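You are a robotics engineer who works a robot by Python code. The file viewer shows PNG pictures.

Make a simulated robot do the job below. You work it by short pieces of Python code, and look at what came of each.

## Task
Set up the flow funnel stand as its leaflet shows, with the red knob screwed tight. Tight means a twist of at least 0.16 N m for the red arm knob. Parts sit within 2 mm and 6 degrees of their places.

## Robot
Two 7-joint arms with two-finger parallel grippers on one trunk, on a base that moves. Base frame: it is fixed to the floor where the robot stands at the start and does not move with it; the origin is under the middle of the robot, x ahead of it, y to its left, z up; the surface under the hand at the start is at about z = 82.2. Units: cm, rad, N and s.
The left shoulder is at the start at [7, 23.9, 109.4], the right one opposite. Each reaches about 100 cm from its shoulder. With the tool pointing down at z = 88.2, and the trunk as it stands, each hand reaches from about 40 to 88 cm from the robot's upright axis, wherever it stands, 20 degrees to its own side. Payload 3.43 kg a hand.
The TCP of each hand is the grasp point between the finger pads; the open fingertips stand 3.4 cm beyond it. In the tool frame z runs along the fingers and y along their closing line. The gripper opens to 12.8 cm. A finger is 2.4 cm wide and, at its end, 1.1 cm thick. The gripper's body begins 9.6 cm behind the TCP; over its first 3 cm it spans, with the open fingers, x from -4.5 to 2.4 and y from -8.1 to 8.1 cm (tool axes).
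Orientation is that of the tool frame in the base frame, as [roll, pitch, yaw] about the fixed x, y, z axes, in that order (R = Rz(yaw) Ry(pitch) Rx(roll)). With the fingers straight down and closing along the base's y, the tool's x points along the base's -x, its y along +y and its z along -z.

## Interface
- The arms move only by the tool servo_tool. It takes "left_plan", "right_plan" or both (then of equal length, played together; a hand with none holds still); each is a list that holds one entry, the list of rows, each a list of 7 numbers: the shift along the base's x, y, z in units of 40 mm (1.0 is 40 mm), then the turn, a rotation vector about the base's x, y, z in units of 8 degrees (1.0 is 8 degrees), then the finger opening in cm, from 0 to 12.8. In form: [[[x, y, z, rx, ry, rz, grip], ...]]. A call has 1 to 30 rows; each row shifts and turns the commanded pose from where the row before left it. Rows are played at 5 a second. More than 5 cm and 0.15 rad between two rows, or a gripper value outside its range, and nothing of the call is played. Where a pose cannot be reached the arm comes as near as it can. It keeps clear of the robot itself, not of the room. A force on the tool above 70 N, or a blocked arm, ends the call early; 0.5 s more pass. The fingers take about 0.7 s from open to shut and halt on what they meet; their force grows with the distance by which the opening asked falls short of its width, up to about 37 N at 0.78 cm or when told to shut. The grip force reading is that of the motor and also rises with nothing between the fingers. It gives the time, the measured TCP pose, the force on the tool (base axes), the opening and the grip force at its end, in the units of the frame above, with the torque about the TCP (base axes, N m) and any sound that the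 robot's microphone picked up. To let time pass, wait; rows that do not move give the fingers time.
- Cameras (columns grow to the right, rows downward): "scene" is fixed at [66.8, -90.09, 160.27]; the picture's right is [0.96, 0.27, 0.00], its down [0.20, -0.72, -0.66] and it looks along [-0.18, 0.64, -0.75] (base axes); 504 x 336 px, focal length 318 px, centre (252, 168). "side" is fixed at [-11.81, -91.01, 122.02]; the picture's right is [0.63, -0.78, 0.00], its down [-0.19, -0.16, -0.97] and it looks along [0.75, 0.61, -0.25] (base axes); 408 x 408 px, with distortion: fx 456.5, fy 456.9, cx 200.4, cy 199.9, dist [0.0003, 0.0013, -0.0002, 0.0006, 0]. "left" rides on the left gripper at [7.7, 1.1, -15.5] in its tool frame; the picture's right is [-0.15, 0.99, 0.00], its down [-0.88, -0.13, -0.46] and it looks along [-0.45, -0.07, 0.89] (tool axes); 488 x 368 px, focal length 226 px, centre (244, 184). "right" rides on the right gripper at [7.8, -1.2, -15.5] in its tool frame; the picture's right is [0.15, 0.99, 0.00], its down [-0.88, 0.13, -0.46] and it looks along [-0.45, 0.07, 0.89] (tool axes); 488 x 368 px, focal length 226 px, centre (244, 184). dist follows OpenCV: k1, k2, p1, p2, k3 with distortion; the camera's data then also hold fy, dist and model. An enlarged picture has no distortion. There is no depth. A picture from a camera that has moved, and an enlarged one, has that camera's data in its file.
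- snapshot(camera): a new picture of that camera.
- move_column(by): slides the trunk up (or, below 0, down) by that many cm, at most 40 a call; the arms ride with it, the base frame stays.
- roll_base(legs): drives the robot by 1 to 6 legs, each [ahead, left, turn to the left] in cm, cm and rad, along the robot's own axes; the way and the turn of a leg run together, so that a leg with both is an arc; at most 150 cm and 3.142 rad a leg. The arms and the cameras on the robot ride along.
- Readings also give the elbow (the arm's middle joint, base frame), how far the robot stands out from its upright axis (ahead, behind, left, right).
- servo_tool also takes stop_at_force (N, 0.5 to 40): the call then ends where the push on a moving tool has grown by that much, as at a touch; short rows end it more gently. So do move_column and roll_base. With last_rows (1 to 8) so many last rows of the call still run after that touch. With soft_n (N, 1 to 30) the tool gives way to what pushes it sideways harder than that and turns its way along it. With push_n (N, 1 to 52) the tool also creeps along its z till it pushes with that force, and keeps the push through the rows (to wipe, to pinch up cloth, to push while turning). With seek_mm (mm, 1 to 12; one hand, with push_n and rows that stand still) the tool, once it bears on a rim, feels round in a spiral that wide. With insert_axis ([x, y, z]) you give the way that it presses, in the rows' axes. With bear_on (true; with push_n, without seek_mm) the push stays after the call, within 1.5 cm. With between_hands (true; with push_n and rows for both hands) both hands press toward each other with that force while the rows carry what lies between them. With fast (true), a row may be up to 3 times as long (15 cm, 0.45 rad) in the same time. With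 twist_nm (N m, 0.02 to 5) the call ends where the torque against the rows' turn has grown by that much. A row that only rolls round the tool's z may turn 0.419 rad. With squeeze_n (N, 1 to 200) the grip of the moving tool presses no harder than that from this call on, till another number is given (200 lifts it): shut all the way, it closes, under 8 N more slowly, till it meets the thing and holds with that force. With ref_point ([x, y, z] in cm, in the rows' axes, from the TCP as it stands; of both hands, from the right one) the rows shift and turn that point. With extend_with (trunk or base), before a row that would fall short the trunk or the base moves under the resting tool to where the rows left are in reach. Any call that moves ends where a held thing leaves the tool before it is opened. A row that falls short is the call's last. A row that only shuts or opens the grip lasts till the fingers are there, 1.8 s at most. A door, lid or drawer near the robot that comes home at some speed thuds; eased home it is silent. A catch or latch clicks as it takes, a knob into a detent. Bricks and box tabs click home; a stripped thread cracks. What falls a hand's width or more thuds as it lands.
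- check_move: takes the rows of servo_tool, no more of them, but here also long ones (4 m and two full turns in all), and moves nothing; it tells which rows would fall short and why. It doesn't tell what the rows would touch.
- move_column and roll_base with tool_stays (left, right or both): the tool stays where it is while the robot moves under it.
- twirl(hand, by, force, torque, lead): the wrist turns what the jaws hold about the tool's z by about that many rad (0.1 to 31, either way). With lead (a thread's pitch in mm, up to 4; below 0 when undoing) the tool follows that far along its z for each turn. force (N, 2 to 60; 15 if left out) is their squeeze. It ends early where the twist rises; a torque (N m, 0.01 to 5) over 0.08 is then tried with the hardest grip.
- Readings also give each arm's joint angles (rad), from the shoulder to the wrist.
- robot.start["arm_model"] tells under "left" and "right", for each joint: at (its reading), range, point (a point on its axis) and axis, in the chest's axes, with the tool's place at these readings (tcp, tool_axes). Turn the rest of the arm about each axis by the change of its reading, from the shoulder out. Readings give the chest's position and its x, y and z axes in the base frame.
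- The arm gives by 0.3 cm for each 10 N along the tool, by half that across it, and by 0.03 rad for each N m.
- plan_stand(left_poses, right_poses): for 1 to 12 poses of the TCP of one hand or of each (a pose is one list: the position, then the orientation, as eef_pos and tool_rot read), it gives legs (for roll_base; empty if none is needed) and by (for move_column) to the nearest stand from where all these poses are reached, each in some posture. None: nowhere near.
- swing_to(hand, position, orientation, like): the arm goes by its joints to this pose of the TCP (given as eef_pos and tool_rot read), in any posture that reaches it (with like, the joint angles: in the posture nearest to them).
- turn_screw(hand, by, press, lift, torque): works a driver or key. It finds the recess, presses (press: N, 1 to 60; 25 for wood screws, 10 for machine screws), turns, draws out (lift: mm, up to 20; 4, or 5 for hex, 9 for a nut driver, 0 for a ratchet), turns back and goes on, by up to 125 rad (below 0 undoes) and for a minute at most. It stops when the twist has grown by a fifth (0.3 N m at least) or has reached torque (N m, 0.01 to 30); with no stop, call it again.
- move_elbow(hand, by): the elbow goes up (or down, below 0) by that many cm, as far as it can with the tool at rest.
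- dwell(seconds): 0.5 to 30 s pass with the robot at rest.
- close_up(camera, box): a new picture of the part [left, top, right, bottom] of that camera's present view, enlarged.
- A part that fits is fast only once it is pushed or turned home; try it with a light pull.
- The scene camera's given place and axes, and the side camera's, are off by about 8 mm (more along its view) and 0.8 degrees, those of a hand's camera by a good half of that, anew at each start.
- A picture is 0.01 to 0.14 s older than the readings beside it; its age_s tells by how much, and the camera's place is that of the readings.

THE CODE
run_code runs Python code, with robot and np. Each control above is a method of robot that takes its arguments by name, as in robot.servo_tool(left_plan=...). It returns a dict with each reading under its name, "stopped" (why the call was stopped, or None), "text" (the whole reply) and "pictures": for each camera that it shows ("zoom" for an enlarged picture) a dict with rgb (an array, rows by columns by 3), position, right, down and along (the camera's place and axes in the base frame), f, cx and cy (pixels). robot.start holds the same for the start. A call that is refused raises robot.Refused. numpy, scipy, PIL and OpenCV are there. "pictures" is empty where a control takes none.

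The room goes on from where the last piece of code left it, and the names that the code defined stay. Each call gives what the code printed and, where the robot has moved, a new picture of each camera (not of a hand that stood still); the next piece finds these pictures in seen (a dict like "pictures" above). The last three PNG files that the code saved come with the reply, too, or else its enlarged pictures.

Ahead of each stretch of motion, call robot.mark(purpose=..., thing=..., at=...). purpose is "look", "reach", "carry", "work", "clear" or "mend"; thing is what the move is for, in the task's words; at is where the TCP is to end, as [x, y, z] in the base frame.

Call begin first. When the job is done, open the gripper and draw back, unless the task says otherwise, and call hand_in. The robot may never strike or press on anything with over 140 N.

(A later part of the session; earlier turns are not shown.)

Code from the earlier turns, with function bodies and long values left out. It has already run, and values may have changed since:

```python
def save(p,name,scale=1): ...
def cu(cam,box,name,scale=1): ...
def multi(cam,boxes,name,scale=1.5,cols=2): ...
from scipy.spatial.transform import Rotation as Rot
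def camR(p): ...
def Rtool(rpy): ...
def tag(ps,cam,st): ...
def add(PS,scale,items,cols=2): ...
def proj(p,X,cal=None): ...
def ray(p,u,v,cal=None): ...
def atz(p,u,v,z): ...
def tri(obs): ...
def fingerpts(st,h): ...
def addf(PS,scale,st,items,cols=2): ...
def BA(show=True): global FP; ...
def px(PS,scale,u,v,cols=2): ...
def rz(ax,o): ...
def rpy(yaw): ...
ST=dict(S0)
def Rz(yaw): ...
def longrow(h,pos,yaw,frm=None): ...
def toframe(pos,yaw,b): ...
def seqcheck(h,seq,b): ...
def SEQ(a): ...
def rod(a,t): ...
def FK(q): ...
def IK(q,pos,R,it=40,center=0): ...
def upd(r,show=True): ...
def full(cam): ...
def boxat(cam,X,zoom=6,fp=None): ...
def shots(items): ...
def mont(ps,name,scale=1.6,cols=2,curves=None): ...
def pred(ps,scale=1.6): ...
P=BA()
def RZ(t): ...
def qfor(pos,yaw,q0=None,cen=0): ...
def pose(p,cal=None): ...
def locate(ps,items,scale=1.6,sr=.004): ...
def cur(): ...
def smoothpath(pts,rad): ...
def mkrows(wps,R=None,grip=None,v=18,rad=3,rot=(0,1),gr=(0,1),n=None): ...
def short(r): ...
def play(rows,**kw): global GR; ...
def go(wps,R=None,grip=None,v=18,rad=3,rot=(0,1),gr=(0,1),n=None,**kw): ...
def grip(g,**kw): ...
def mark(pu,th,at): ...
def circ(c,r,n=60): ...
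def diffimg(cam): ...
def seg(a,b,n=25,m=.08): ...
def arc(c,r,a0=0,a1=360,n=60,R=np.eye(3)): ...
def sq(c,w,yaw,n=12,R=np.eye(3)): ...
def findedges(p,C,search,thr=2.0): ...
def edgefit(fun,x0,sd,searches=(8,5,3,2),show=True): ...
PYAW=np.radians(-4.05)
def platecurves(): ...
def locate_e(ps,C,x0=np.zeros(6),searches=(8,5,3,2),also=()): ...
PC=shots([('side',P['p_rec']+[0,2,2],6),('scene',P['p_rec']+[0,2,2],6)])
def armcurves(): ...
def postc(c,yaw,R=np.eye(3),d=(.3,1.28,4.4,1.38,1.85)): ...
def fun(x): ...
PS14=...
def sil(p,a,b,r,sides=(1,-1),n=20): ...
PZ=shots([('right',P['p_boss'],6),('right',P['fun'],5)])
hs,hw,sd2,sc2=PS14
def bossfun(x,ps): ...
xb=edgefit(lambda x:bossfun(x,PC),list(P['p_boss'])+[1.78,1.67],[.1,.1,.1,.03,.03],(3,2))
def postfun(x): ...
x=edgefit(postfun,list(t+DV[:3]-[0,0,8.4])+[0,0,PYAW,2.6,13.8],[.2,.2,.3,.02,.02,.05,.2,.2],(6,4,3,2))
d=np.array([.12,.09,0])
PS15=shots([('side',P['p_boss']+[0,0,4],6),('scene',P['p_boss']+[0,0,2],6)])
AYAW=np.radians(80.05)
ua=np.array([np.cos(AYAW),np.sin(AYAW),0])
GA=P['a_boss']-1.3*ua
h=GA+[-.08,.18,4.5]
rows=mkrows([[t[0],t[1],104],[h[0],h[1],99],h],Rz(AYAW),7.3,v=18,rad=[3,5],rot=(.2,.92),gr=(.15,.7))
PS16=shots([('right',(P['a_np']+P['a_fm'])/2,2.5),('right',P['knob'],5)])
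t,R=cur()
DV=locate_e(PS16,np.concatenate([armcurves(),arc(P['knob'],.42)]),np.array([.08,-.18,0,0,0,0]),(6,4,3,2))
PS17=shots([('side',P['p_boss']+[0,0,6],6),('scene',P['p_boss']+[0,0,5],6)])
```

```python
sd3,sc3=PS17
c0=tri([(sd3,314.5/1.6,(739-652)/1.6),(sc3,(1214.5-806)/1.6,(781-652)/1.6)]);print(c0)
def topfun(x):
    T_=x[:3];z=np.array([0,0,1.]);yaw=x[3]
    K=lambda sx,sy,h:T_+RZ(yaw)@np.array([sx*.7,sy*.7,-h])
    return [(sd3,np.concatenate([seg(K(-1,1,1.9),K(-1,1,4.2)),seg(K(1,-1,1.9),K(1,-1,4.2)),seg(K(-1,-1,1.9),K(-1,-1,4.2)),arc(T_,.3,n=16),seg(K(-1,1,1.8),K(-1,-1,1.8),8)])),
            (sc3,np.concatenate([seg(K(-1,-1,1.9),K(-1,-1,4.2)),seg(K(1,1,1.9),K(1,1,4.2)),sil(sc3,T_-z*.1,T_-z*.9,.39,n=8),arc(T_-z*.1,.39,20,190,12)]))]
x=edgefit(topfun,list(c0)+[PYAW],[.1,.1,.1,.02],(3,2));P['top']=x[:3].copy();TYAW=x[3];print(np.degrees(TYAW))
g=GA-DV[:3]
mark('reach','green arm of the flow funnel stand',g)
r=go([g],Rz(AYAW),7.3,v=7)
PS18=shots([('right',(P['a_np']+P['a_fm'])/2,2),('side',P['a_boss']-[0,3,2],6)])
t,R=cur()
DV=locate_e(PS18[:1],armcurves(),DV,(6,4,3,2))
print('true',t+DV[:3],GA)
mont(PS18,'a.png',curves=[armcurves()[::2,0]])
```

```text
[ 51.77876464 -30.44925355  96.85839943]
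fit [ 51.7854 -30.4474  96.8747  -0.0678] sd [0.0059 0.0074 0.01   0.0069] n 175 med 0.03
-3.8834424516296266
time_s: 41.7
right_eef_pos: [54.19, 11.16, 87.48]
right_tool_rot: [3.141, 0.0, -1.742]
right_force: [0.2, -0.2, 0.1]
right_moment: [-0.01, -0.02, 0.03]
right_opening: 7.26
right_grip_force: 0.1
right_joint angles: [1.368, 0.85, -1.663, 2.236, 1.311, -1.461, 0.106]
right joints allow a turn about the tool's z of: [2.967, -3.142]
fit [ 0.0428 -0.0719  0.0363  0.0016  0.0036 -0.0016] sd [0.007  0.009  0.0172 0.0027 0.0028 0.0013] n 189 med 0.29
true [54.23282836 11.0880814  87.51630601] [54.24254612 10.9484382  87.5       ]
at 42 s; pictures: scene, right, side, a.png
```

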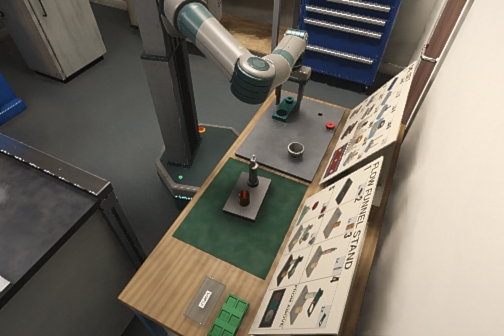

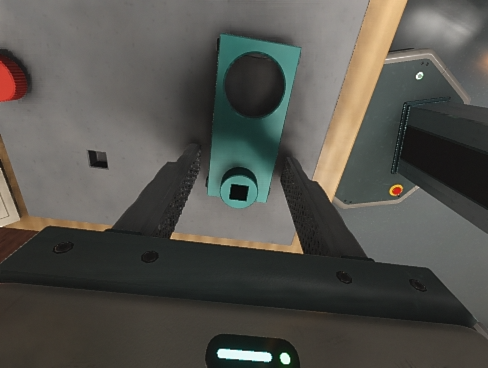

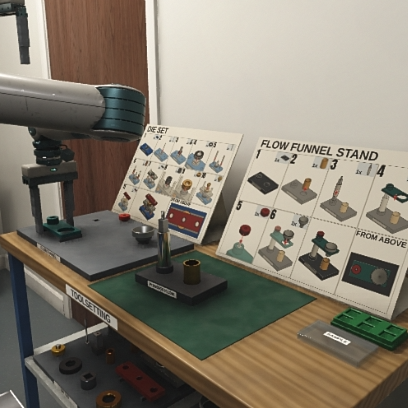

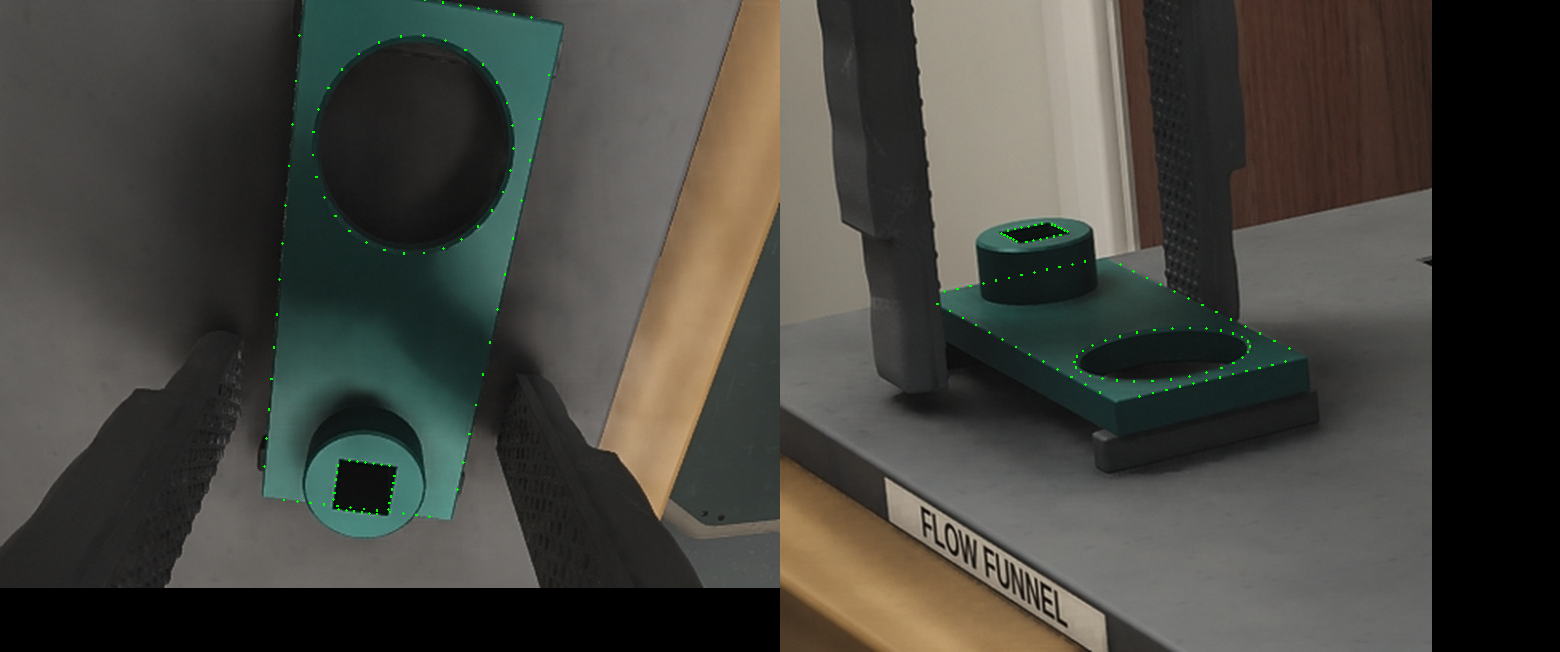

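```python
tt=t+DV[:3]
rail=[(atz(PS18[0],u/1.6,v/1.6,z)-tt)@ua for u,v,z in[(262,435,83.7),(260,472,84.6)]];print('rail',rail)
if min(rail)>1.4:
    r=grip(0)
    if 4.9<r['right_opening']<5.5:
        off=P['a_boss']-tt; dy=PYAW+np.pi/2-AYAW
        h=P['top']-RZ(dy)@off-[.05,-.05,0]; h[2]=100.4
        mark('carry','green arm onto the top of the post',h)
        t,R=cur()
        rows=mkrows([[t[0],t[1],97],[h[0]+.8,h[1]+17,102.3],[h[0],h[1],102.3],h],Rz(AYAW+dy),v=17,rad=[6,6,1.6],rot=(.15,.85))
        c=robot.check_move(right_plan=[rows])['text'];print(c)
        if c.startswith('every'):
            r=play(rows)
            t,R=cur()
            PS19=shots([('right',t+[0,-4,-2],1.8),('right',t+[0,1,-1],5),('side',P['top']+[0,-2.5,-.5],5),('scene',P['top']+[0,-1,-1],6)])
            mont(PS19,'a.png');pred(PS19[:2])
```

```text
rail [np.float64(1.7537523150794916), np.float64(2.4914906787368096)]
time_s: 42.8
right_eef_pos: [54.24, 11.16, 87.48]
right_tool_rot: [3.14, 0.003, -1.745]
right_force: [0.0, 1.0, 0.2]
right_mean force: [-0.09, -0.09, 0.5]
right_moment: [0.08, -0.05, 0.0]
right_opening: 5.34
right_grip_force: 36.9
right_joint angles: [1.368, 0.85, -1.663, 2.232, 1.312, -1.461, 0.105]
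right joints allow a turn about the tool's z of: [2.967, -3.142]
every row is in reach
time_s: 46.7
right_eef_pos: [51.62, -31.66, 100.26]
right_tool_rot: [-3.14, 0.001, -1.641]
right_force: [-0.7, -0.7, -1.1]
right_moment: [0.03, 0.0, 0.04]
right_opening: 5.34
right_grip_force: 37.1
right_joint angles: [1.606, 1.689, -1.55, 1.88, 1.581, -1.62, -1.211]
right joints allow a turn about the tool's z of: [4.189, -1.745]
0 [('cup', (402, 175)), ('p_boss', (375, 350)), ('p_fm', (296, 21)), ('p_fp', (270, 394)), ('p_nm', (537, 63)), ('p_np', (460, 420)), ('p_rec', (401, 171)), ('top', (371, 451))]
1 [('p_fp', (873, 54)), ('p_np', (1401, 126)), ('top', (1155, 211))]
at 47 s; pictures: scene, right, side, a.png
```

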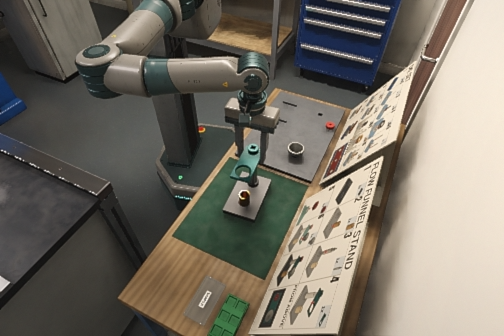

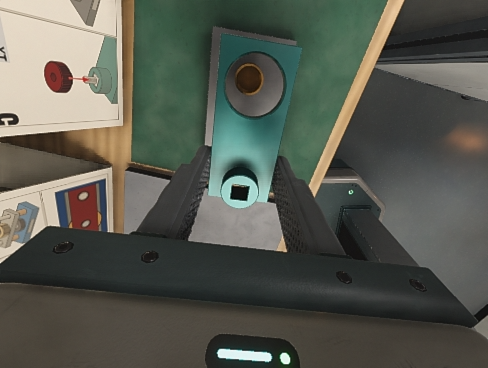

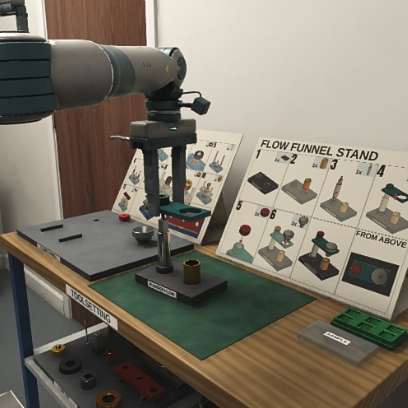

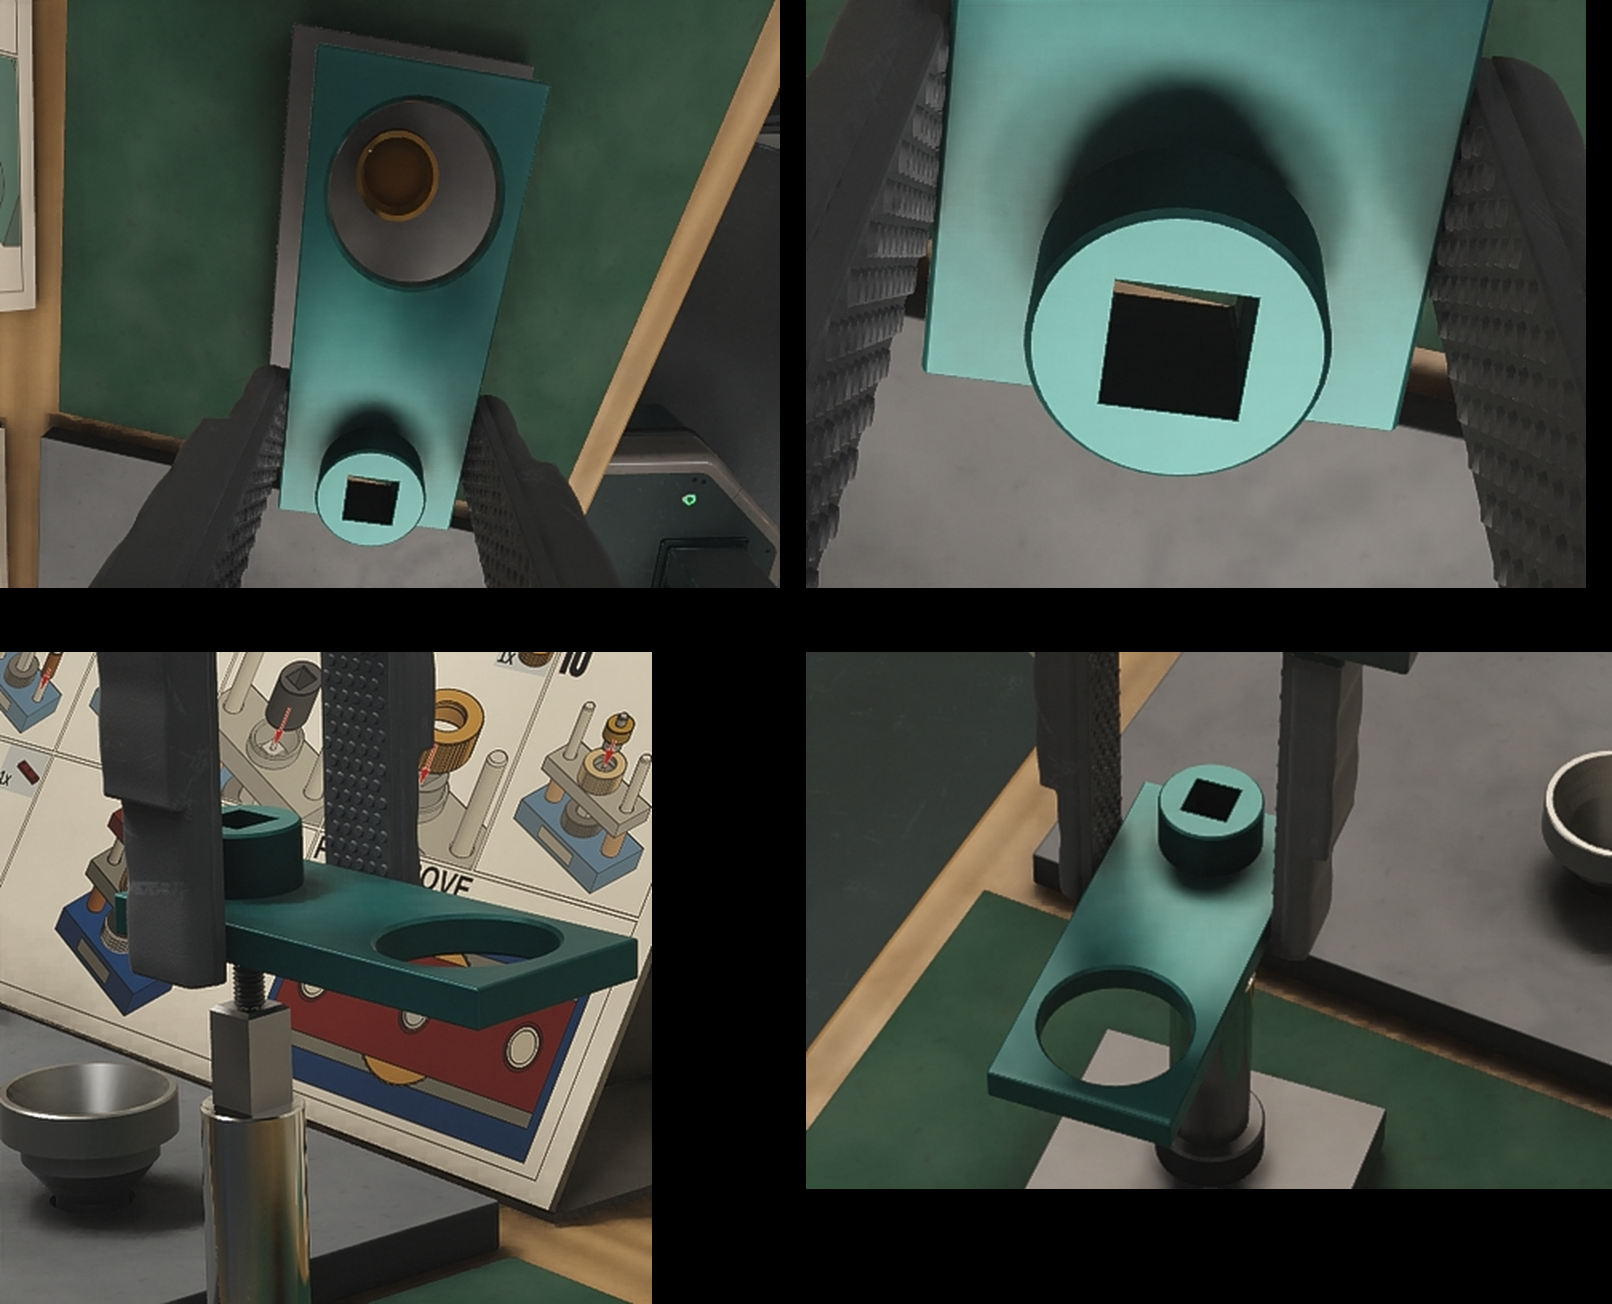

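```python
sd4,sc4=PS19[2:]
AL={n:RZ(-(AYAW-np.pi/2))@(P[n]-P['a_boss']) for n in('a_nm','a_np','a_fm','a_fp','a_hole')};print(AL)
def armfun(x):
    Rm=Rot.from_rotvec([x[3],x[4],0]).as_matrix()@RZ(x[5]);c=x[:3];W=lambda *v:c+Rm@np.array(v,float)
    w,l,h,th=x[6:10]
    return [(sd4,np.concatenate([seg(W(-w,-l,-h-th),W(-w,-3,-h-th)),seg(W(-w,-l,-h-th),W(w,-l,-h-th),15),seg(W(w,-l,-h),W(w,-3,-h)),seg(W(w,-l,-h),W(w,-l,-h-th),6),sil(sd4,W(0,0,-.1),W(0,0,-1.5),1.55,(1,),12),arc(c,1.47,-30,60,10,Rm)])),
            (sc4,np.concatenate([sq(c,1.43,0,R=Rm),sil(sc4,W(0,0,-.1),W(0,0,-1.5),1.55,n=12),seg(W(-w,-l,-h),W(-w,-3,-h)),seg(W(-w,-l,-h-th),W(w,-l,-h-th),15),seg(W(w,-l,-h-th),W(w,-3,-h-th)),seg(W(-w,-l,-h),W(-w,-l,-h-th),6),arc(W(0,-7.7,-h),2.22,200,340,25,Rm)]))]
c0=atz(sc4,(1212.5-806)/1.6,(800.5-652)/1.6,t[2]-.28);print(c0)
x=edgefit(armfun,list(c0)+[0,0,PYAW,2.67,10.55,1.62,.93],[.2,.2,.2,.02,.02,.03,.05,.08,.05,.05],(5,4,3,2))
Rm=Rot.from_rotvec([x[3],x[4],0]).as_matrix();bot=x[:3]-Rm[:,2]*(x[8]+x[9])
print('offset',P['top']-bot,'yaw err',np.degrees(TYAW-x[5]))
XA=x
DV=locate_e(PS19[:1],np.concatenate([seg(P['p_fp'],P['p_fm']),seg(P['p_fm'],P['p_nm']),arc(P['cup'],1.588)]),np.array([.05,-.05,0,0,0,0]),(4,3,2),also=PS19[1:2])
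print('hand cam boss',atz(PS19[1],(1178.5-806)/1.6,350.5/1.6,x[2]))
mont(PS19[2:],'a.png',curves=[c[:,0] for _,c in armfun(x)]+[sq(P['top']-[0,0,1.8],1.4,TYAW)[:,0]])
```

```text
{'a_nm': array([ -2.64867364, -10.55240173,  -1.61604926]), 'a_np': array([-2.65800119,  1.56344244, -1.61890067]), 'a_fm': array([  2.63756824, -10.52732956,  -1.62257828]), 'a_fp': array([ 2.65128326,  1.60370051, -1.62339847]), 'a_hole': array([-0.04913753, -7.69777358, -1.63203105])}
[ 51.67561596 -30.43984738  99.98      ]
fit [ 51.642  -30.4178  99.9613  -0.0016  -0.0083  -0.0702   2.654   10.5464   1.6172   0.9337] sd [0.008  0.0133 0.013  0.0026 0.0039 0.0015 0.0092 0.0224 0.0216 0.0216] n 243 med 0.2
offset [ 0.12209999 -0.02534073 -0.5358154 ] yaw err 0.1394179291351091
fit [-0.1569 -0.1171  0.0391  0.002  -0.0016  0.0004] sd [0.0405 0.0365 0.0848 0.0026 0.0026 0.0022] n 109 med 0.19
hand cam boss [ 51.58934123 -30.46461219  99.96126881]
at 47 s; pictures: a.png
```

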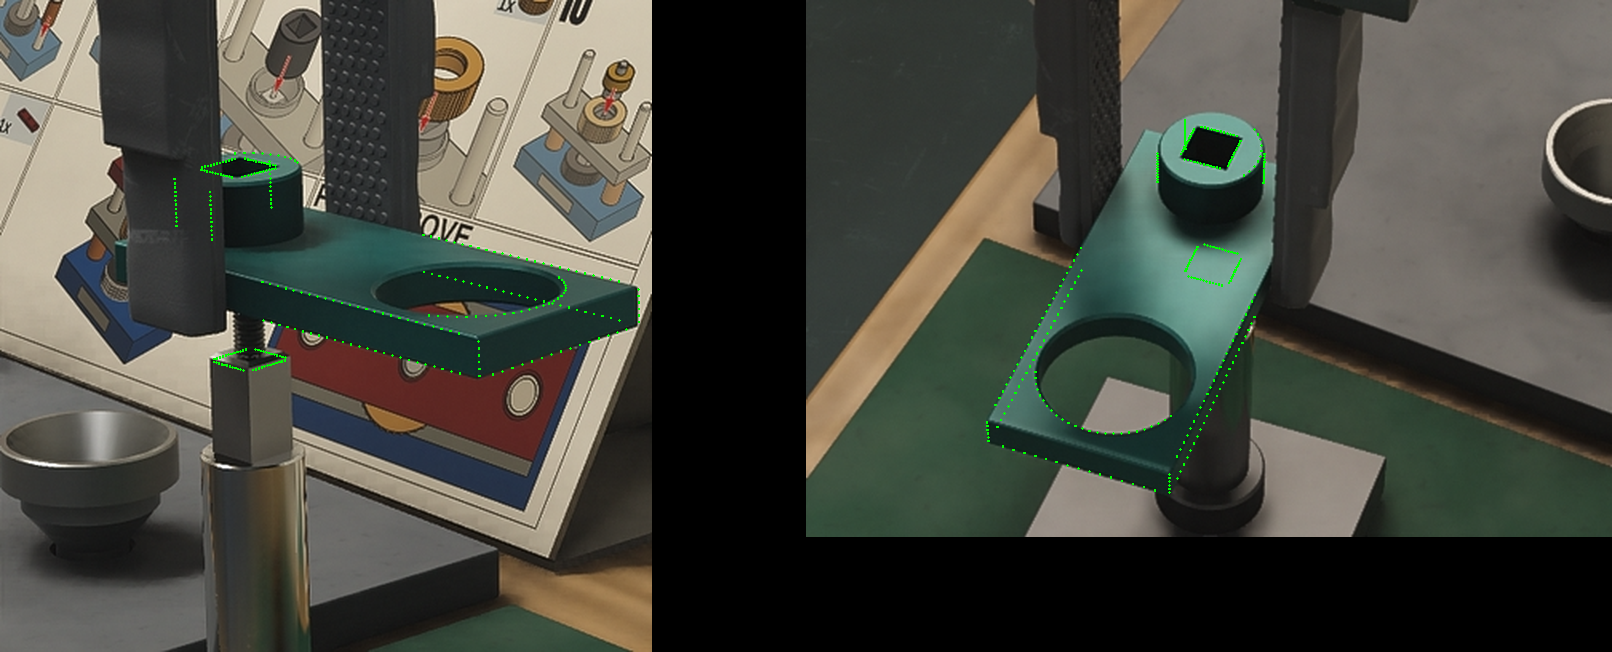

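```python
t,R=cur()
d=np.array([.13,-.03,0])
mark('carry','green arm down onto the shoulder of the post',t+d+[0,0,-4.9])
r=go([t+d+[0,0,-.8],t+d+[0,0,-5.25]],rad=.3,n=16,stop_at_force=8)
print(cur()[0]-t)
t2,R=cur()
PS20=shots([('right',t2+[0,1,-1],5),('side',P['top']+[0,-2.5,-3.5],5),('scene',P['top']+[0,-1,-5],6)])
mont(PS20,'a.png',curves=[platecurves()[:100,0]])
```

```text
time_s: 50.4
right_eef_pos: [51.78, -31.71, 95.6]
right_tool_rot: [-3.142, 0.001, -1.641]
right_force: [-0.6, 0.6, 0.8]
right_moment: [0.02, 0.05, -0.01]
right_opening: 5.34
right_grip_force: 37.0
right_joint angles: [1.527, 1.684, -1.609, 1.869, 1.552, -1.487, -1.215]
right joints allow a turn about the tool's z of: [4.189, -1.745]
stopped in row 16 (right hand): the force on the tool changed by as much as was asked; the commanded pose now lies on the row's line, as far along as the tool got
[ 0.16 -0.05 -4.66]
at 50 s; pictures: scene, right, side, a.png
```

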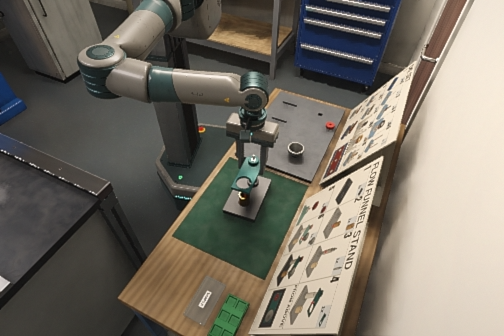

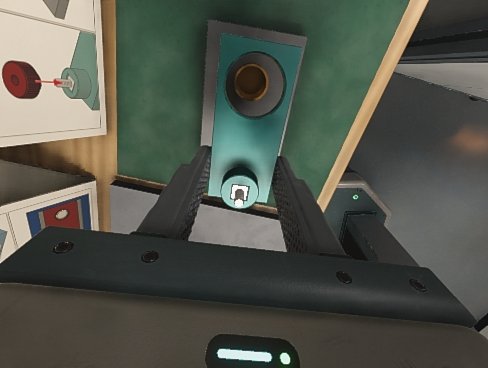

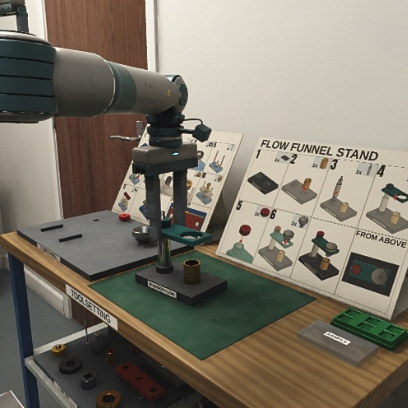

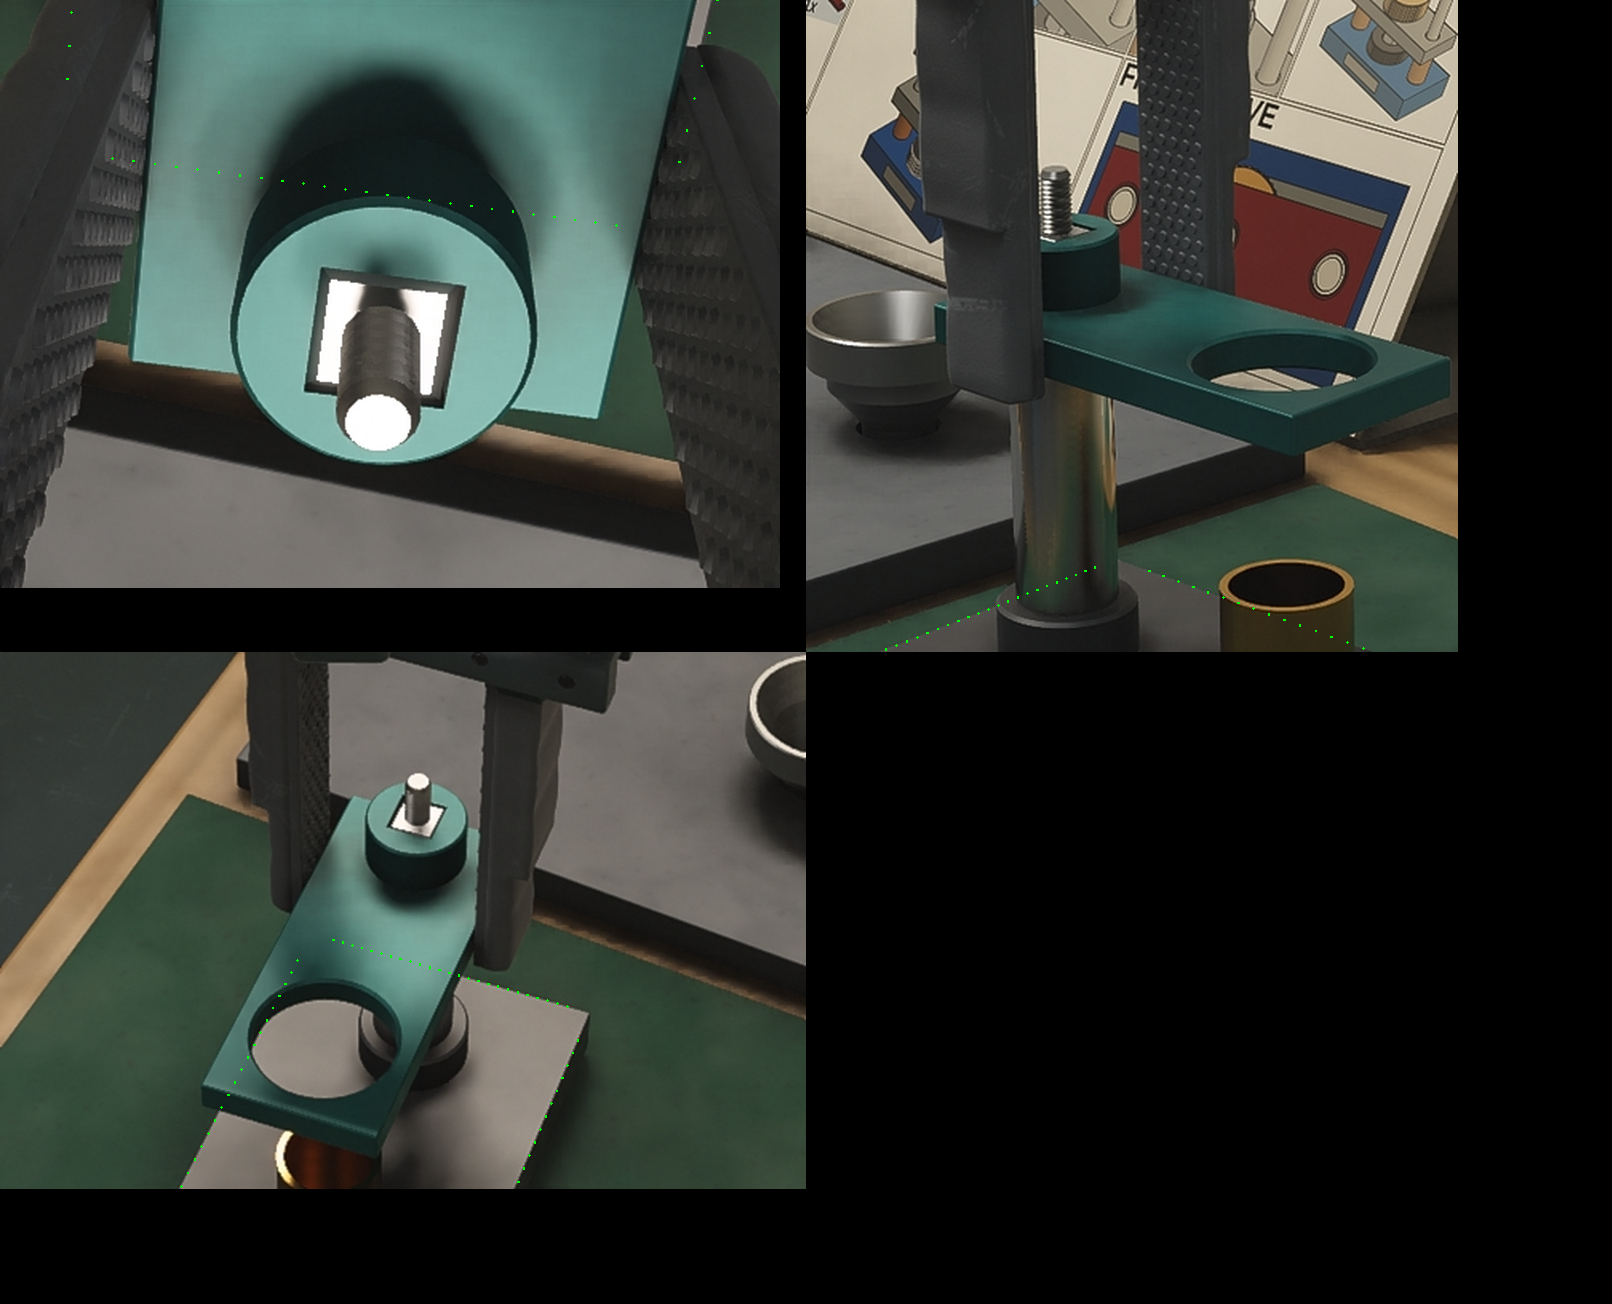

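```python
t,R=cur()
mark('clear','green arm',t)
r=grip(7.0)
KYAW=np.radians(72)
GK=np.array([P['knob'][0],P['knob'][1],87.45])
h=GK+[-.05,.12,3.5]
mark('reach','red arm knob',h)
t,R=cur()
rows=mkrows([[t[0],t[1],103],[h[0],h[1],97.5],h],Rz(KYAW),4.7,v=18,rad=[3,4],rot=(.25,.9),gr=(.3,.8))
c=robot.check_move(right_plan=[rows])['text'];print(c)
r=play(rows)
t,R=cur()
PS21=shots([('right',P['knob'],4),('scene',P['knob'],6),('side',P['top']+[0,-2.5,-3.5],5),('scene',P['top']+[0,-1,-5],6)])
mont(PS21,'a.png',curves=[circ(P['knob'],.42,20),circ(P['knob'],1.48)])
```

```text
time_s: 51.0
right_eef_pos: [51.77, -31.6, 95.6]
right_tool_rot: [3.14, 0.003, -1.64]
right_force: [0.1, -0.3, 0.0]
right_mean force: [-0.07, -0.44, 0.23]
right_moment: [0.0, 0.01, 0.01]
right_opening: 6.93
right_grip_force: 0.0
right_joint angles: [1.525, 1.681, -1.609, 1.868, 1.552, -1.487, -1.215]
right joints allow a turn about the tool's z of: [4.189, -1.745]
every row is in reach
time_s: 54.7
right_eef_pos: [71.46, 3.63, 90.8]
right_tool_rot: [-3.138, -0.003, -1.888]
right_force: [0.2, 0.7, 0.8]
right_moment: [0.0, 0.0, 0.03]
right_opening: 4.63
right_grip_force: 0.0
right_joint angles: [1.429, 0.846, -1.567, 1.696, 1.459, -1.48, -0.3]
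right joints allow a turn about the tool's z of: [3.316, -2.618]
at 55 s; pictures: scene, right, side, a.png
```

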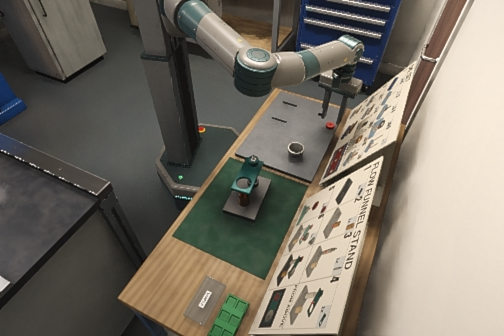

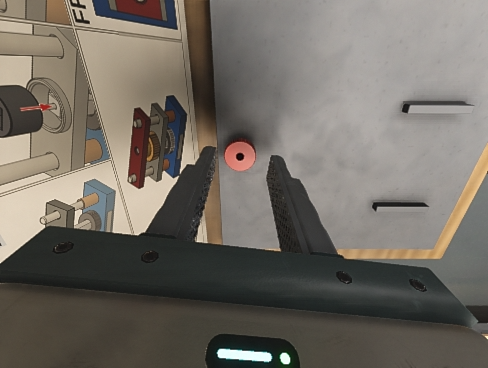

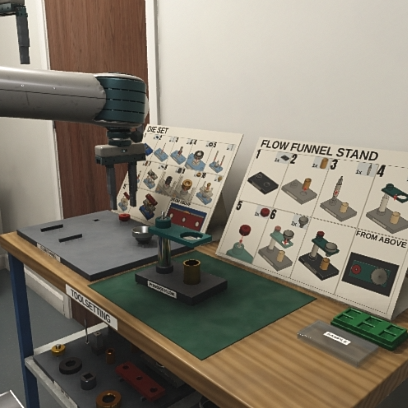

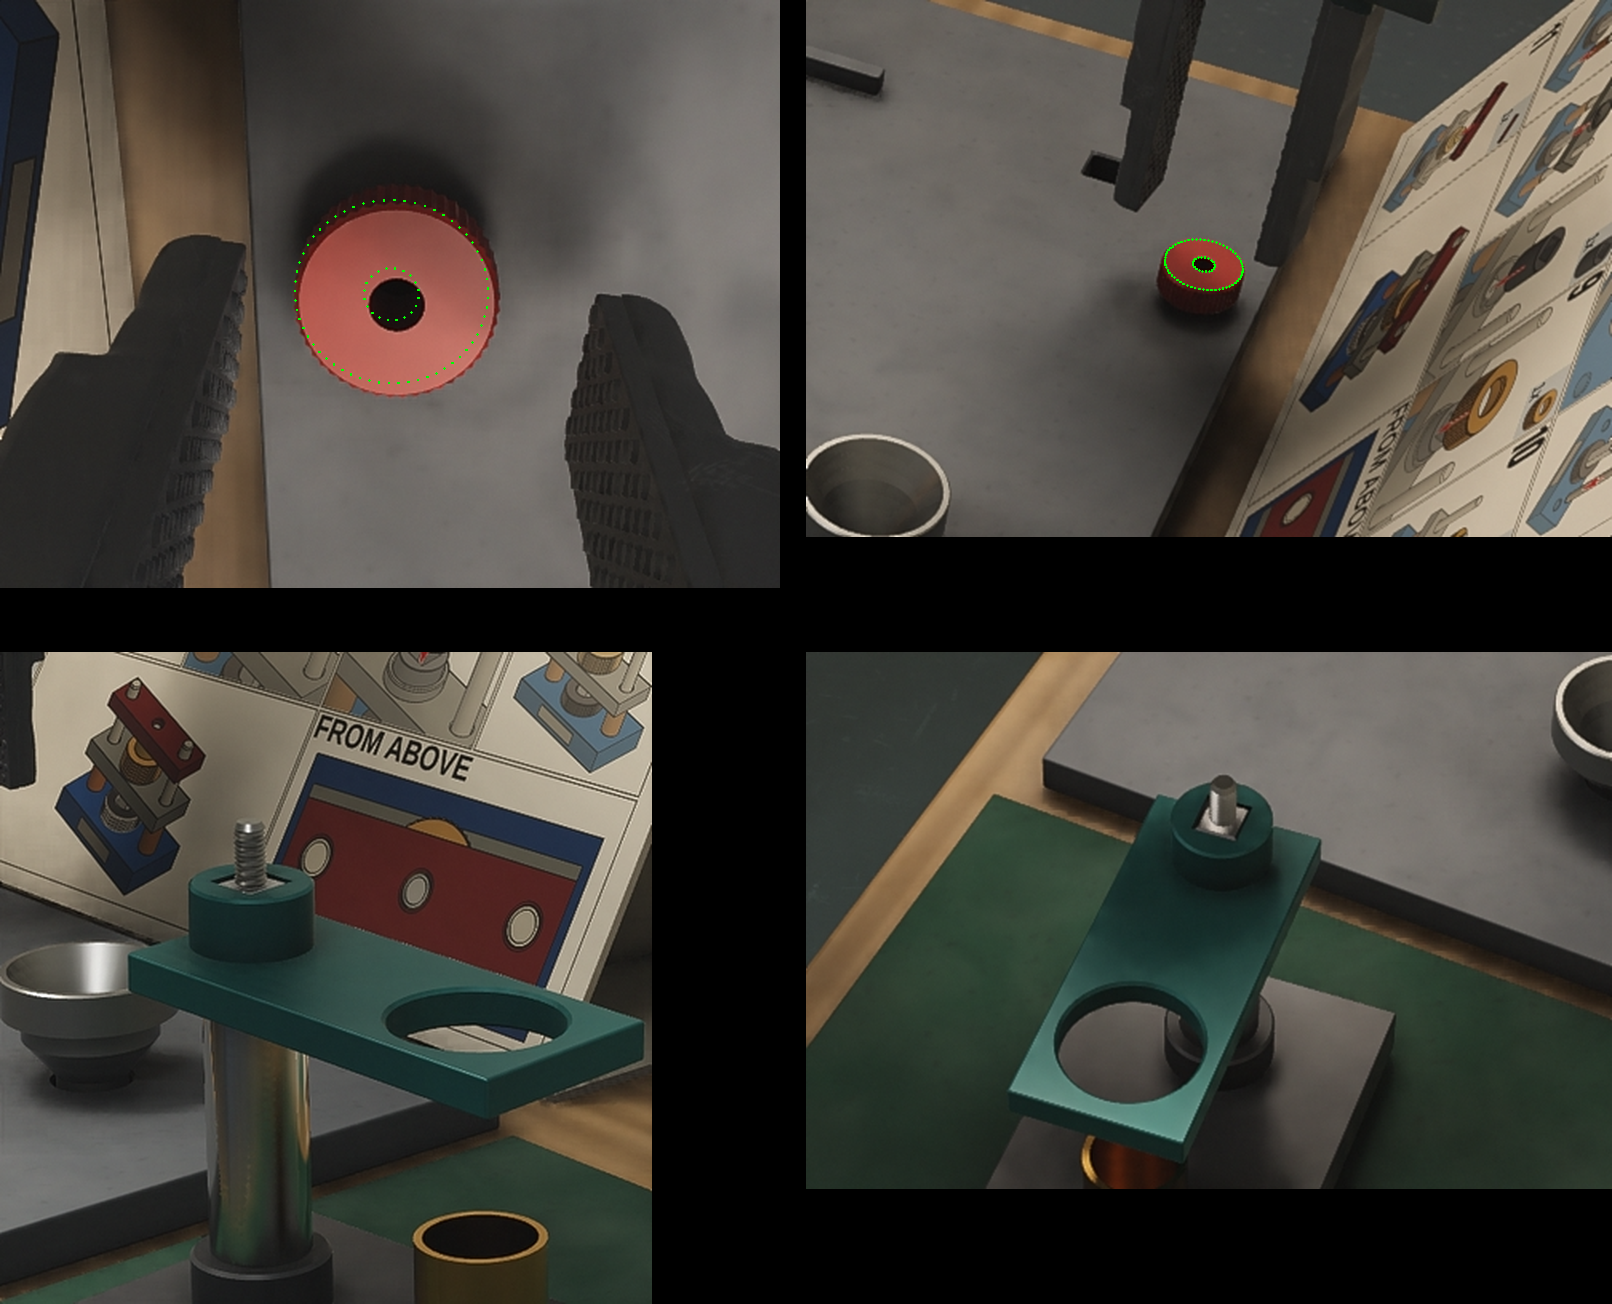

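```python
c0=atz(PS21[0],397.5/1.6,305/1.6,85.3)
xk=edgefit(lambda x:[(PS21[0],np.concatenate([arc([x[0],x[1],85.3],x[2],n=30),arc([x[0],x[1],85.3],x[3])]))],list(c0[:2])+[.43,1.49],[.1,.1,.03,.03],(3,2))
print('knob in reading frame',xk,'map',P['knob'],'tcp',t)
sd4,sc4=PS21[2:]
def armfun2(x):
    Rm=Rot.from_rotvec([x[3],x[4],0]).as_matrix()@RZ(x[5]);c=x[:3];W=lambda *v:c+Rm@np.array(v,float)
    w,l,h,th=2.654,10.55,1.62,.935
    return [(sd4,np.concatenate([seg(W(-w,-l,-h-th),W(-w,1.5,-h-th)),seg(W(-w,-l,-h-th),W(w,-l,-h-th),15),seg(W(w,-l,-h),W(w,-3,-h)),seg(W(w,-l,-h),W(w,-l,-h-th),6),seg(W(-w,1.58,-h),W(-w,1.58,-h-th),6),sil(sd4,W(0,0,-.1),W(0,0,-1.5),1.55,n=12)])),
            (sc4,np.concatenate([sil(sc4,W(0,0,-.1),W(0,0,-1.5),1.55,n=12),seg(W(-w,-l,-h),W(-w,1.5,-h)),seg(W(-w,-l,-h-th),W(w,-l,-h-th),15),seg(W(w,-l,-h-th),W(w,1.5,-h-th)),seg(W(-w,-l,-h),W(-w,-l,-h-th),6),seg(W(w,1.58,-h),W(1.2,1.58,-h),6)]))]
XA=edgefit(armfun2,list(P['top']-[0,0,1.7])+[0,0,PYAW],[.2,.2,.2,.02,.02,.03],(5,4,3,2))
def studfun(x):
    T_=x[:3];z=np.array([0,0,1.])
    return [(sd4,np.concatenate([sil(sd4,T_-z*.1,T_-z*1.0,.385,n=14),arc(T_,.3,-30,120,8)])),(sc4,np.concatenate([sil(sc4,T_-z*.1,T_-z*1.3,.39,n=12),arc(T_-z*.1,.39,20,190,12)]))]
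XS=edgefit(studfun,P['top'],[.1]*3,(3,2));print(P['top'])
PF=shots([('side',t-[0,0,3.4],6),('scene',t-[0,0,3.4],6)])
dv=np.r_[P['knob'][:2]-xk[:2],0]
tips=[seg(t+dv+R@[1.184,s*(ST['right_opening']/2+.063),3.4],t+dv+R@[-1.184,s*(ST['right_opening']/2+.063),3.4],7,0)[:,0] for s in(1,-1)]
mont(PF,'a.png',2,curves=tips+[circ(P['knob'],1.48)])
```

```text
fit [71.6948  3.6991  0.4287  1.4992] sd [0.0038 0.0039 0.0046 0.0033] n 90 med 0.02
knob in reading frame [71.69478571  3.69908961  0.42869096  1.49920455] map [71.73667718  3.52345284 85.30130896] tcp [71.46  3.63 90.8 ]
fit [ 51.7609 -30.524   95.3319   0.0275  -0.0049  -0.0676] sd [0.0092 0.0097 0.0125 0.0017 0.0027 0.0017] n 199 med 0.24
fit [ 51.796  -30.5009  96.7925] sd [0.009  0.0138 0.0195] n 72 med 0.26
[ 51.78537992 -30.44737311  96.87469854]
at 55 s; pictures: none, as the robot has not moved
```

```python
PZ=shots([('side',P['top']+[0,-1,-3.5],6)])
mont(PZ+[sd3],'b.png',2.2,curves=[circ(P['top']-[0,0,4.33],1.29),circ(P['top'],.3,12)])
mont(PS21[2:],'c.png',1.8,curves=[c[:,0] for _,c in armfun2(XA)])
mont(PF,'a.png',1.6,curves=tips+[circ(P['knob'],1.48)])
```

```text
at 55 s; pictures: b.png, c.png, a.png
```

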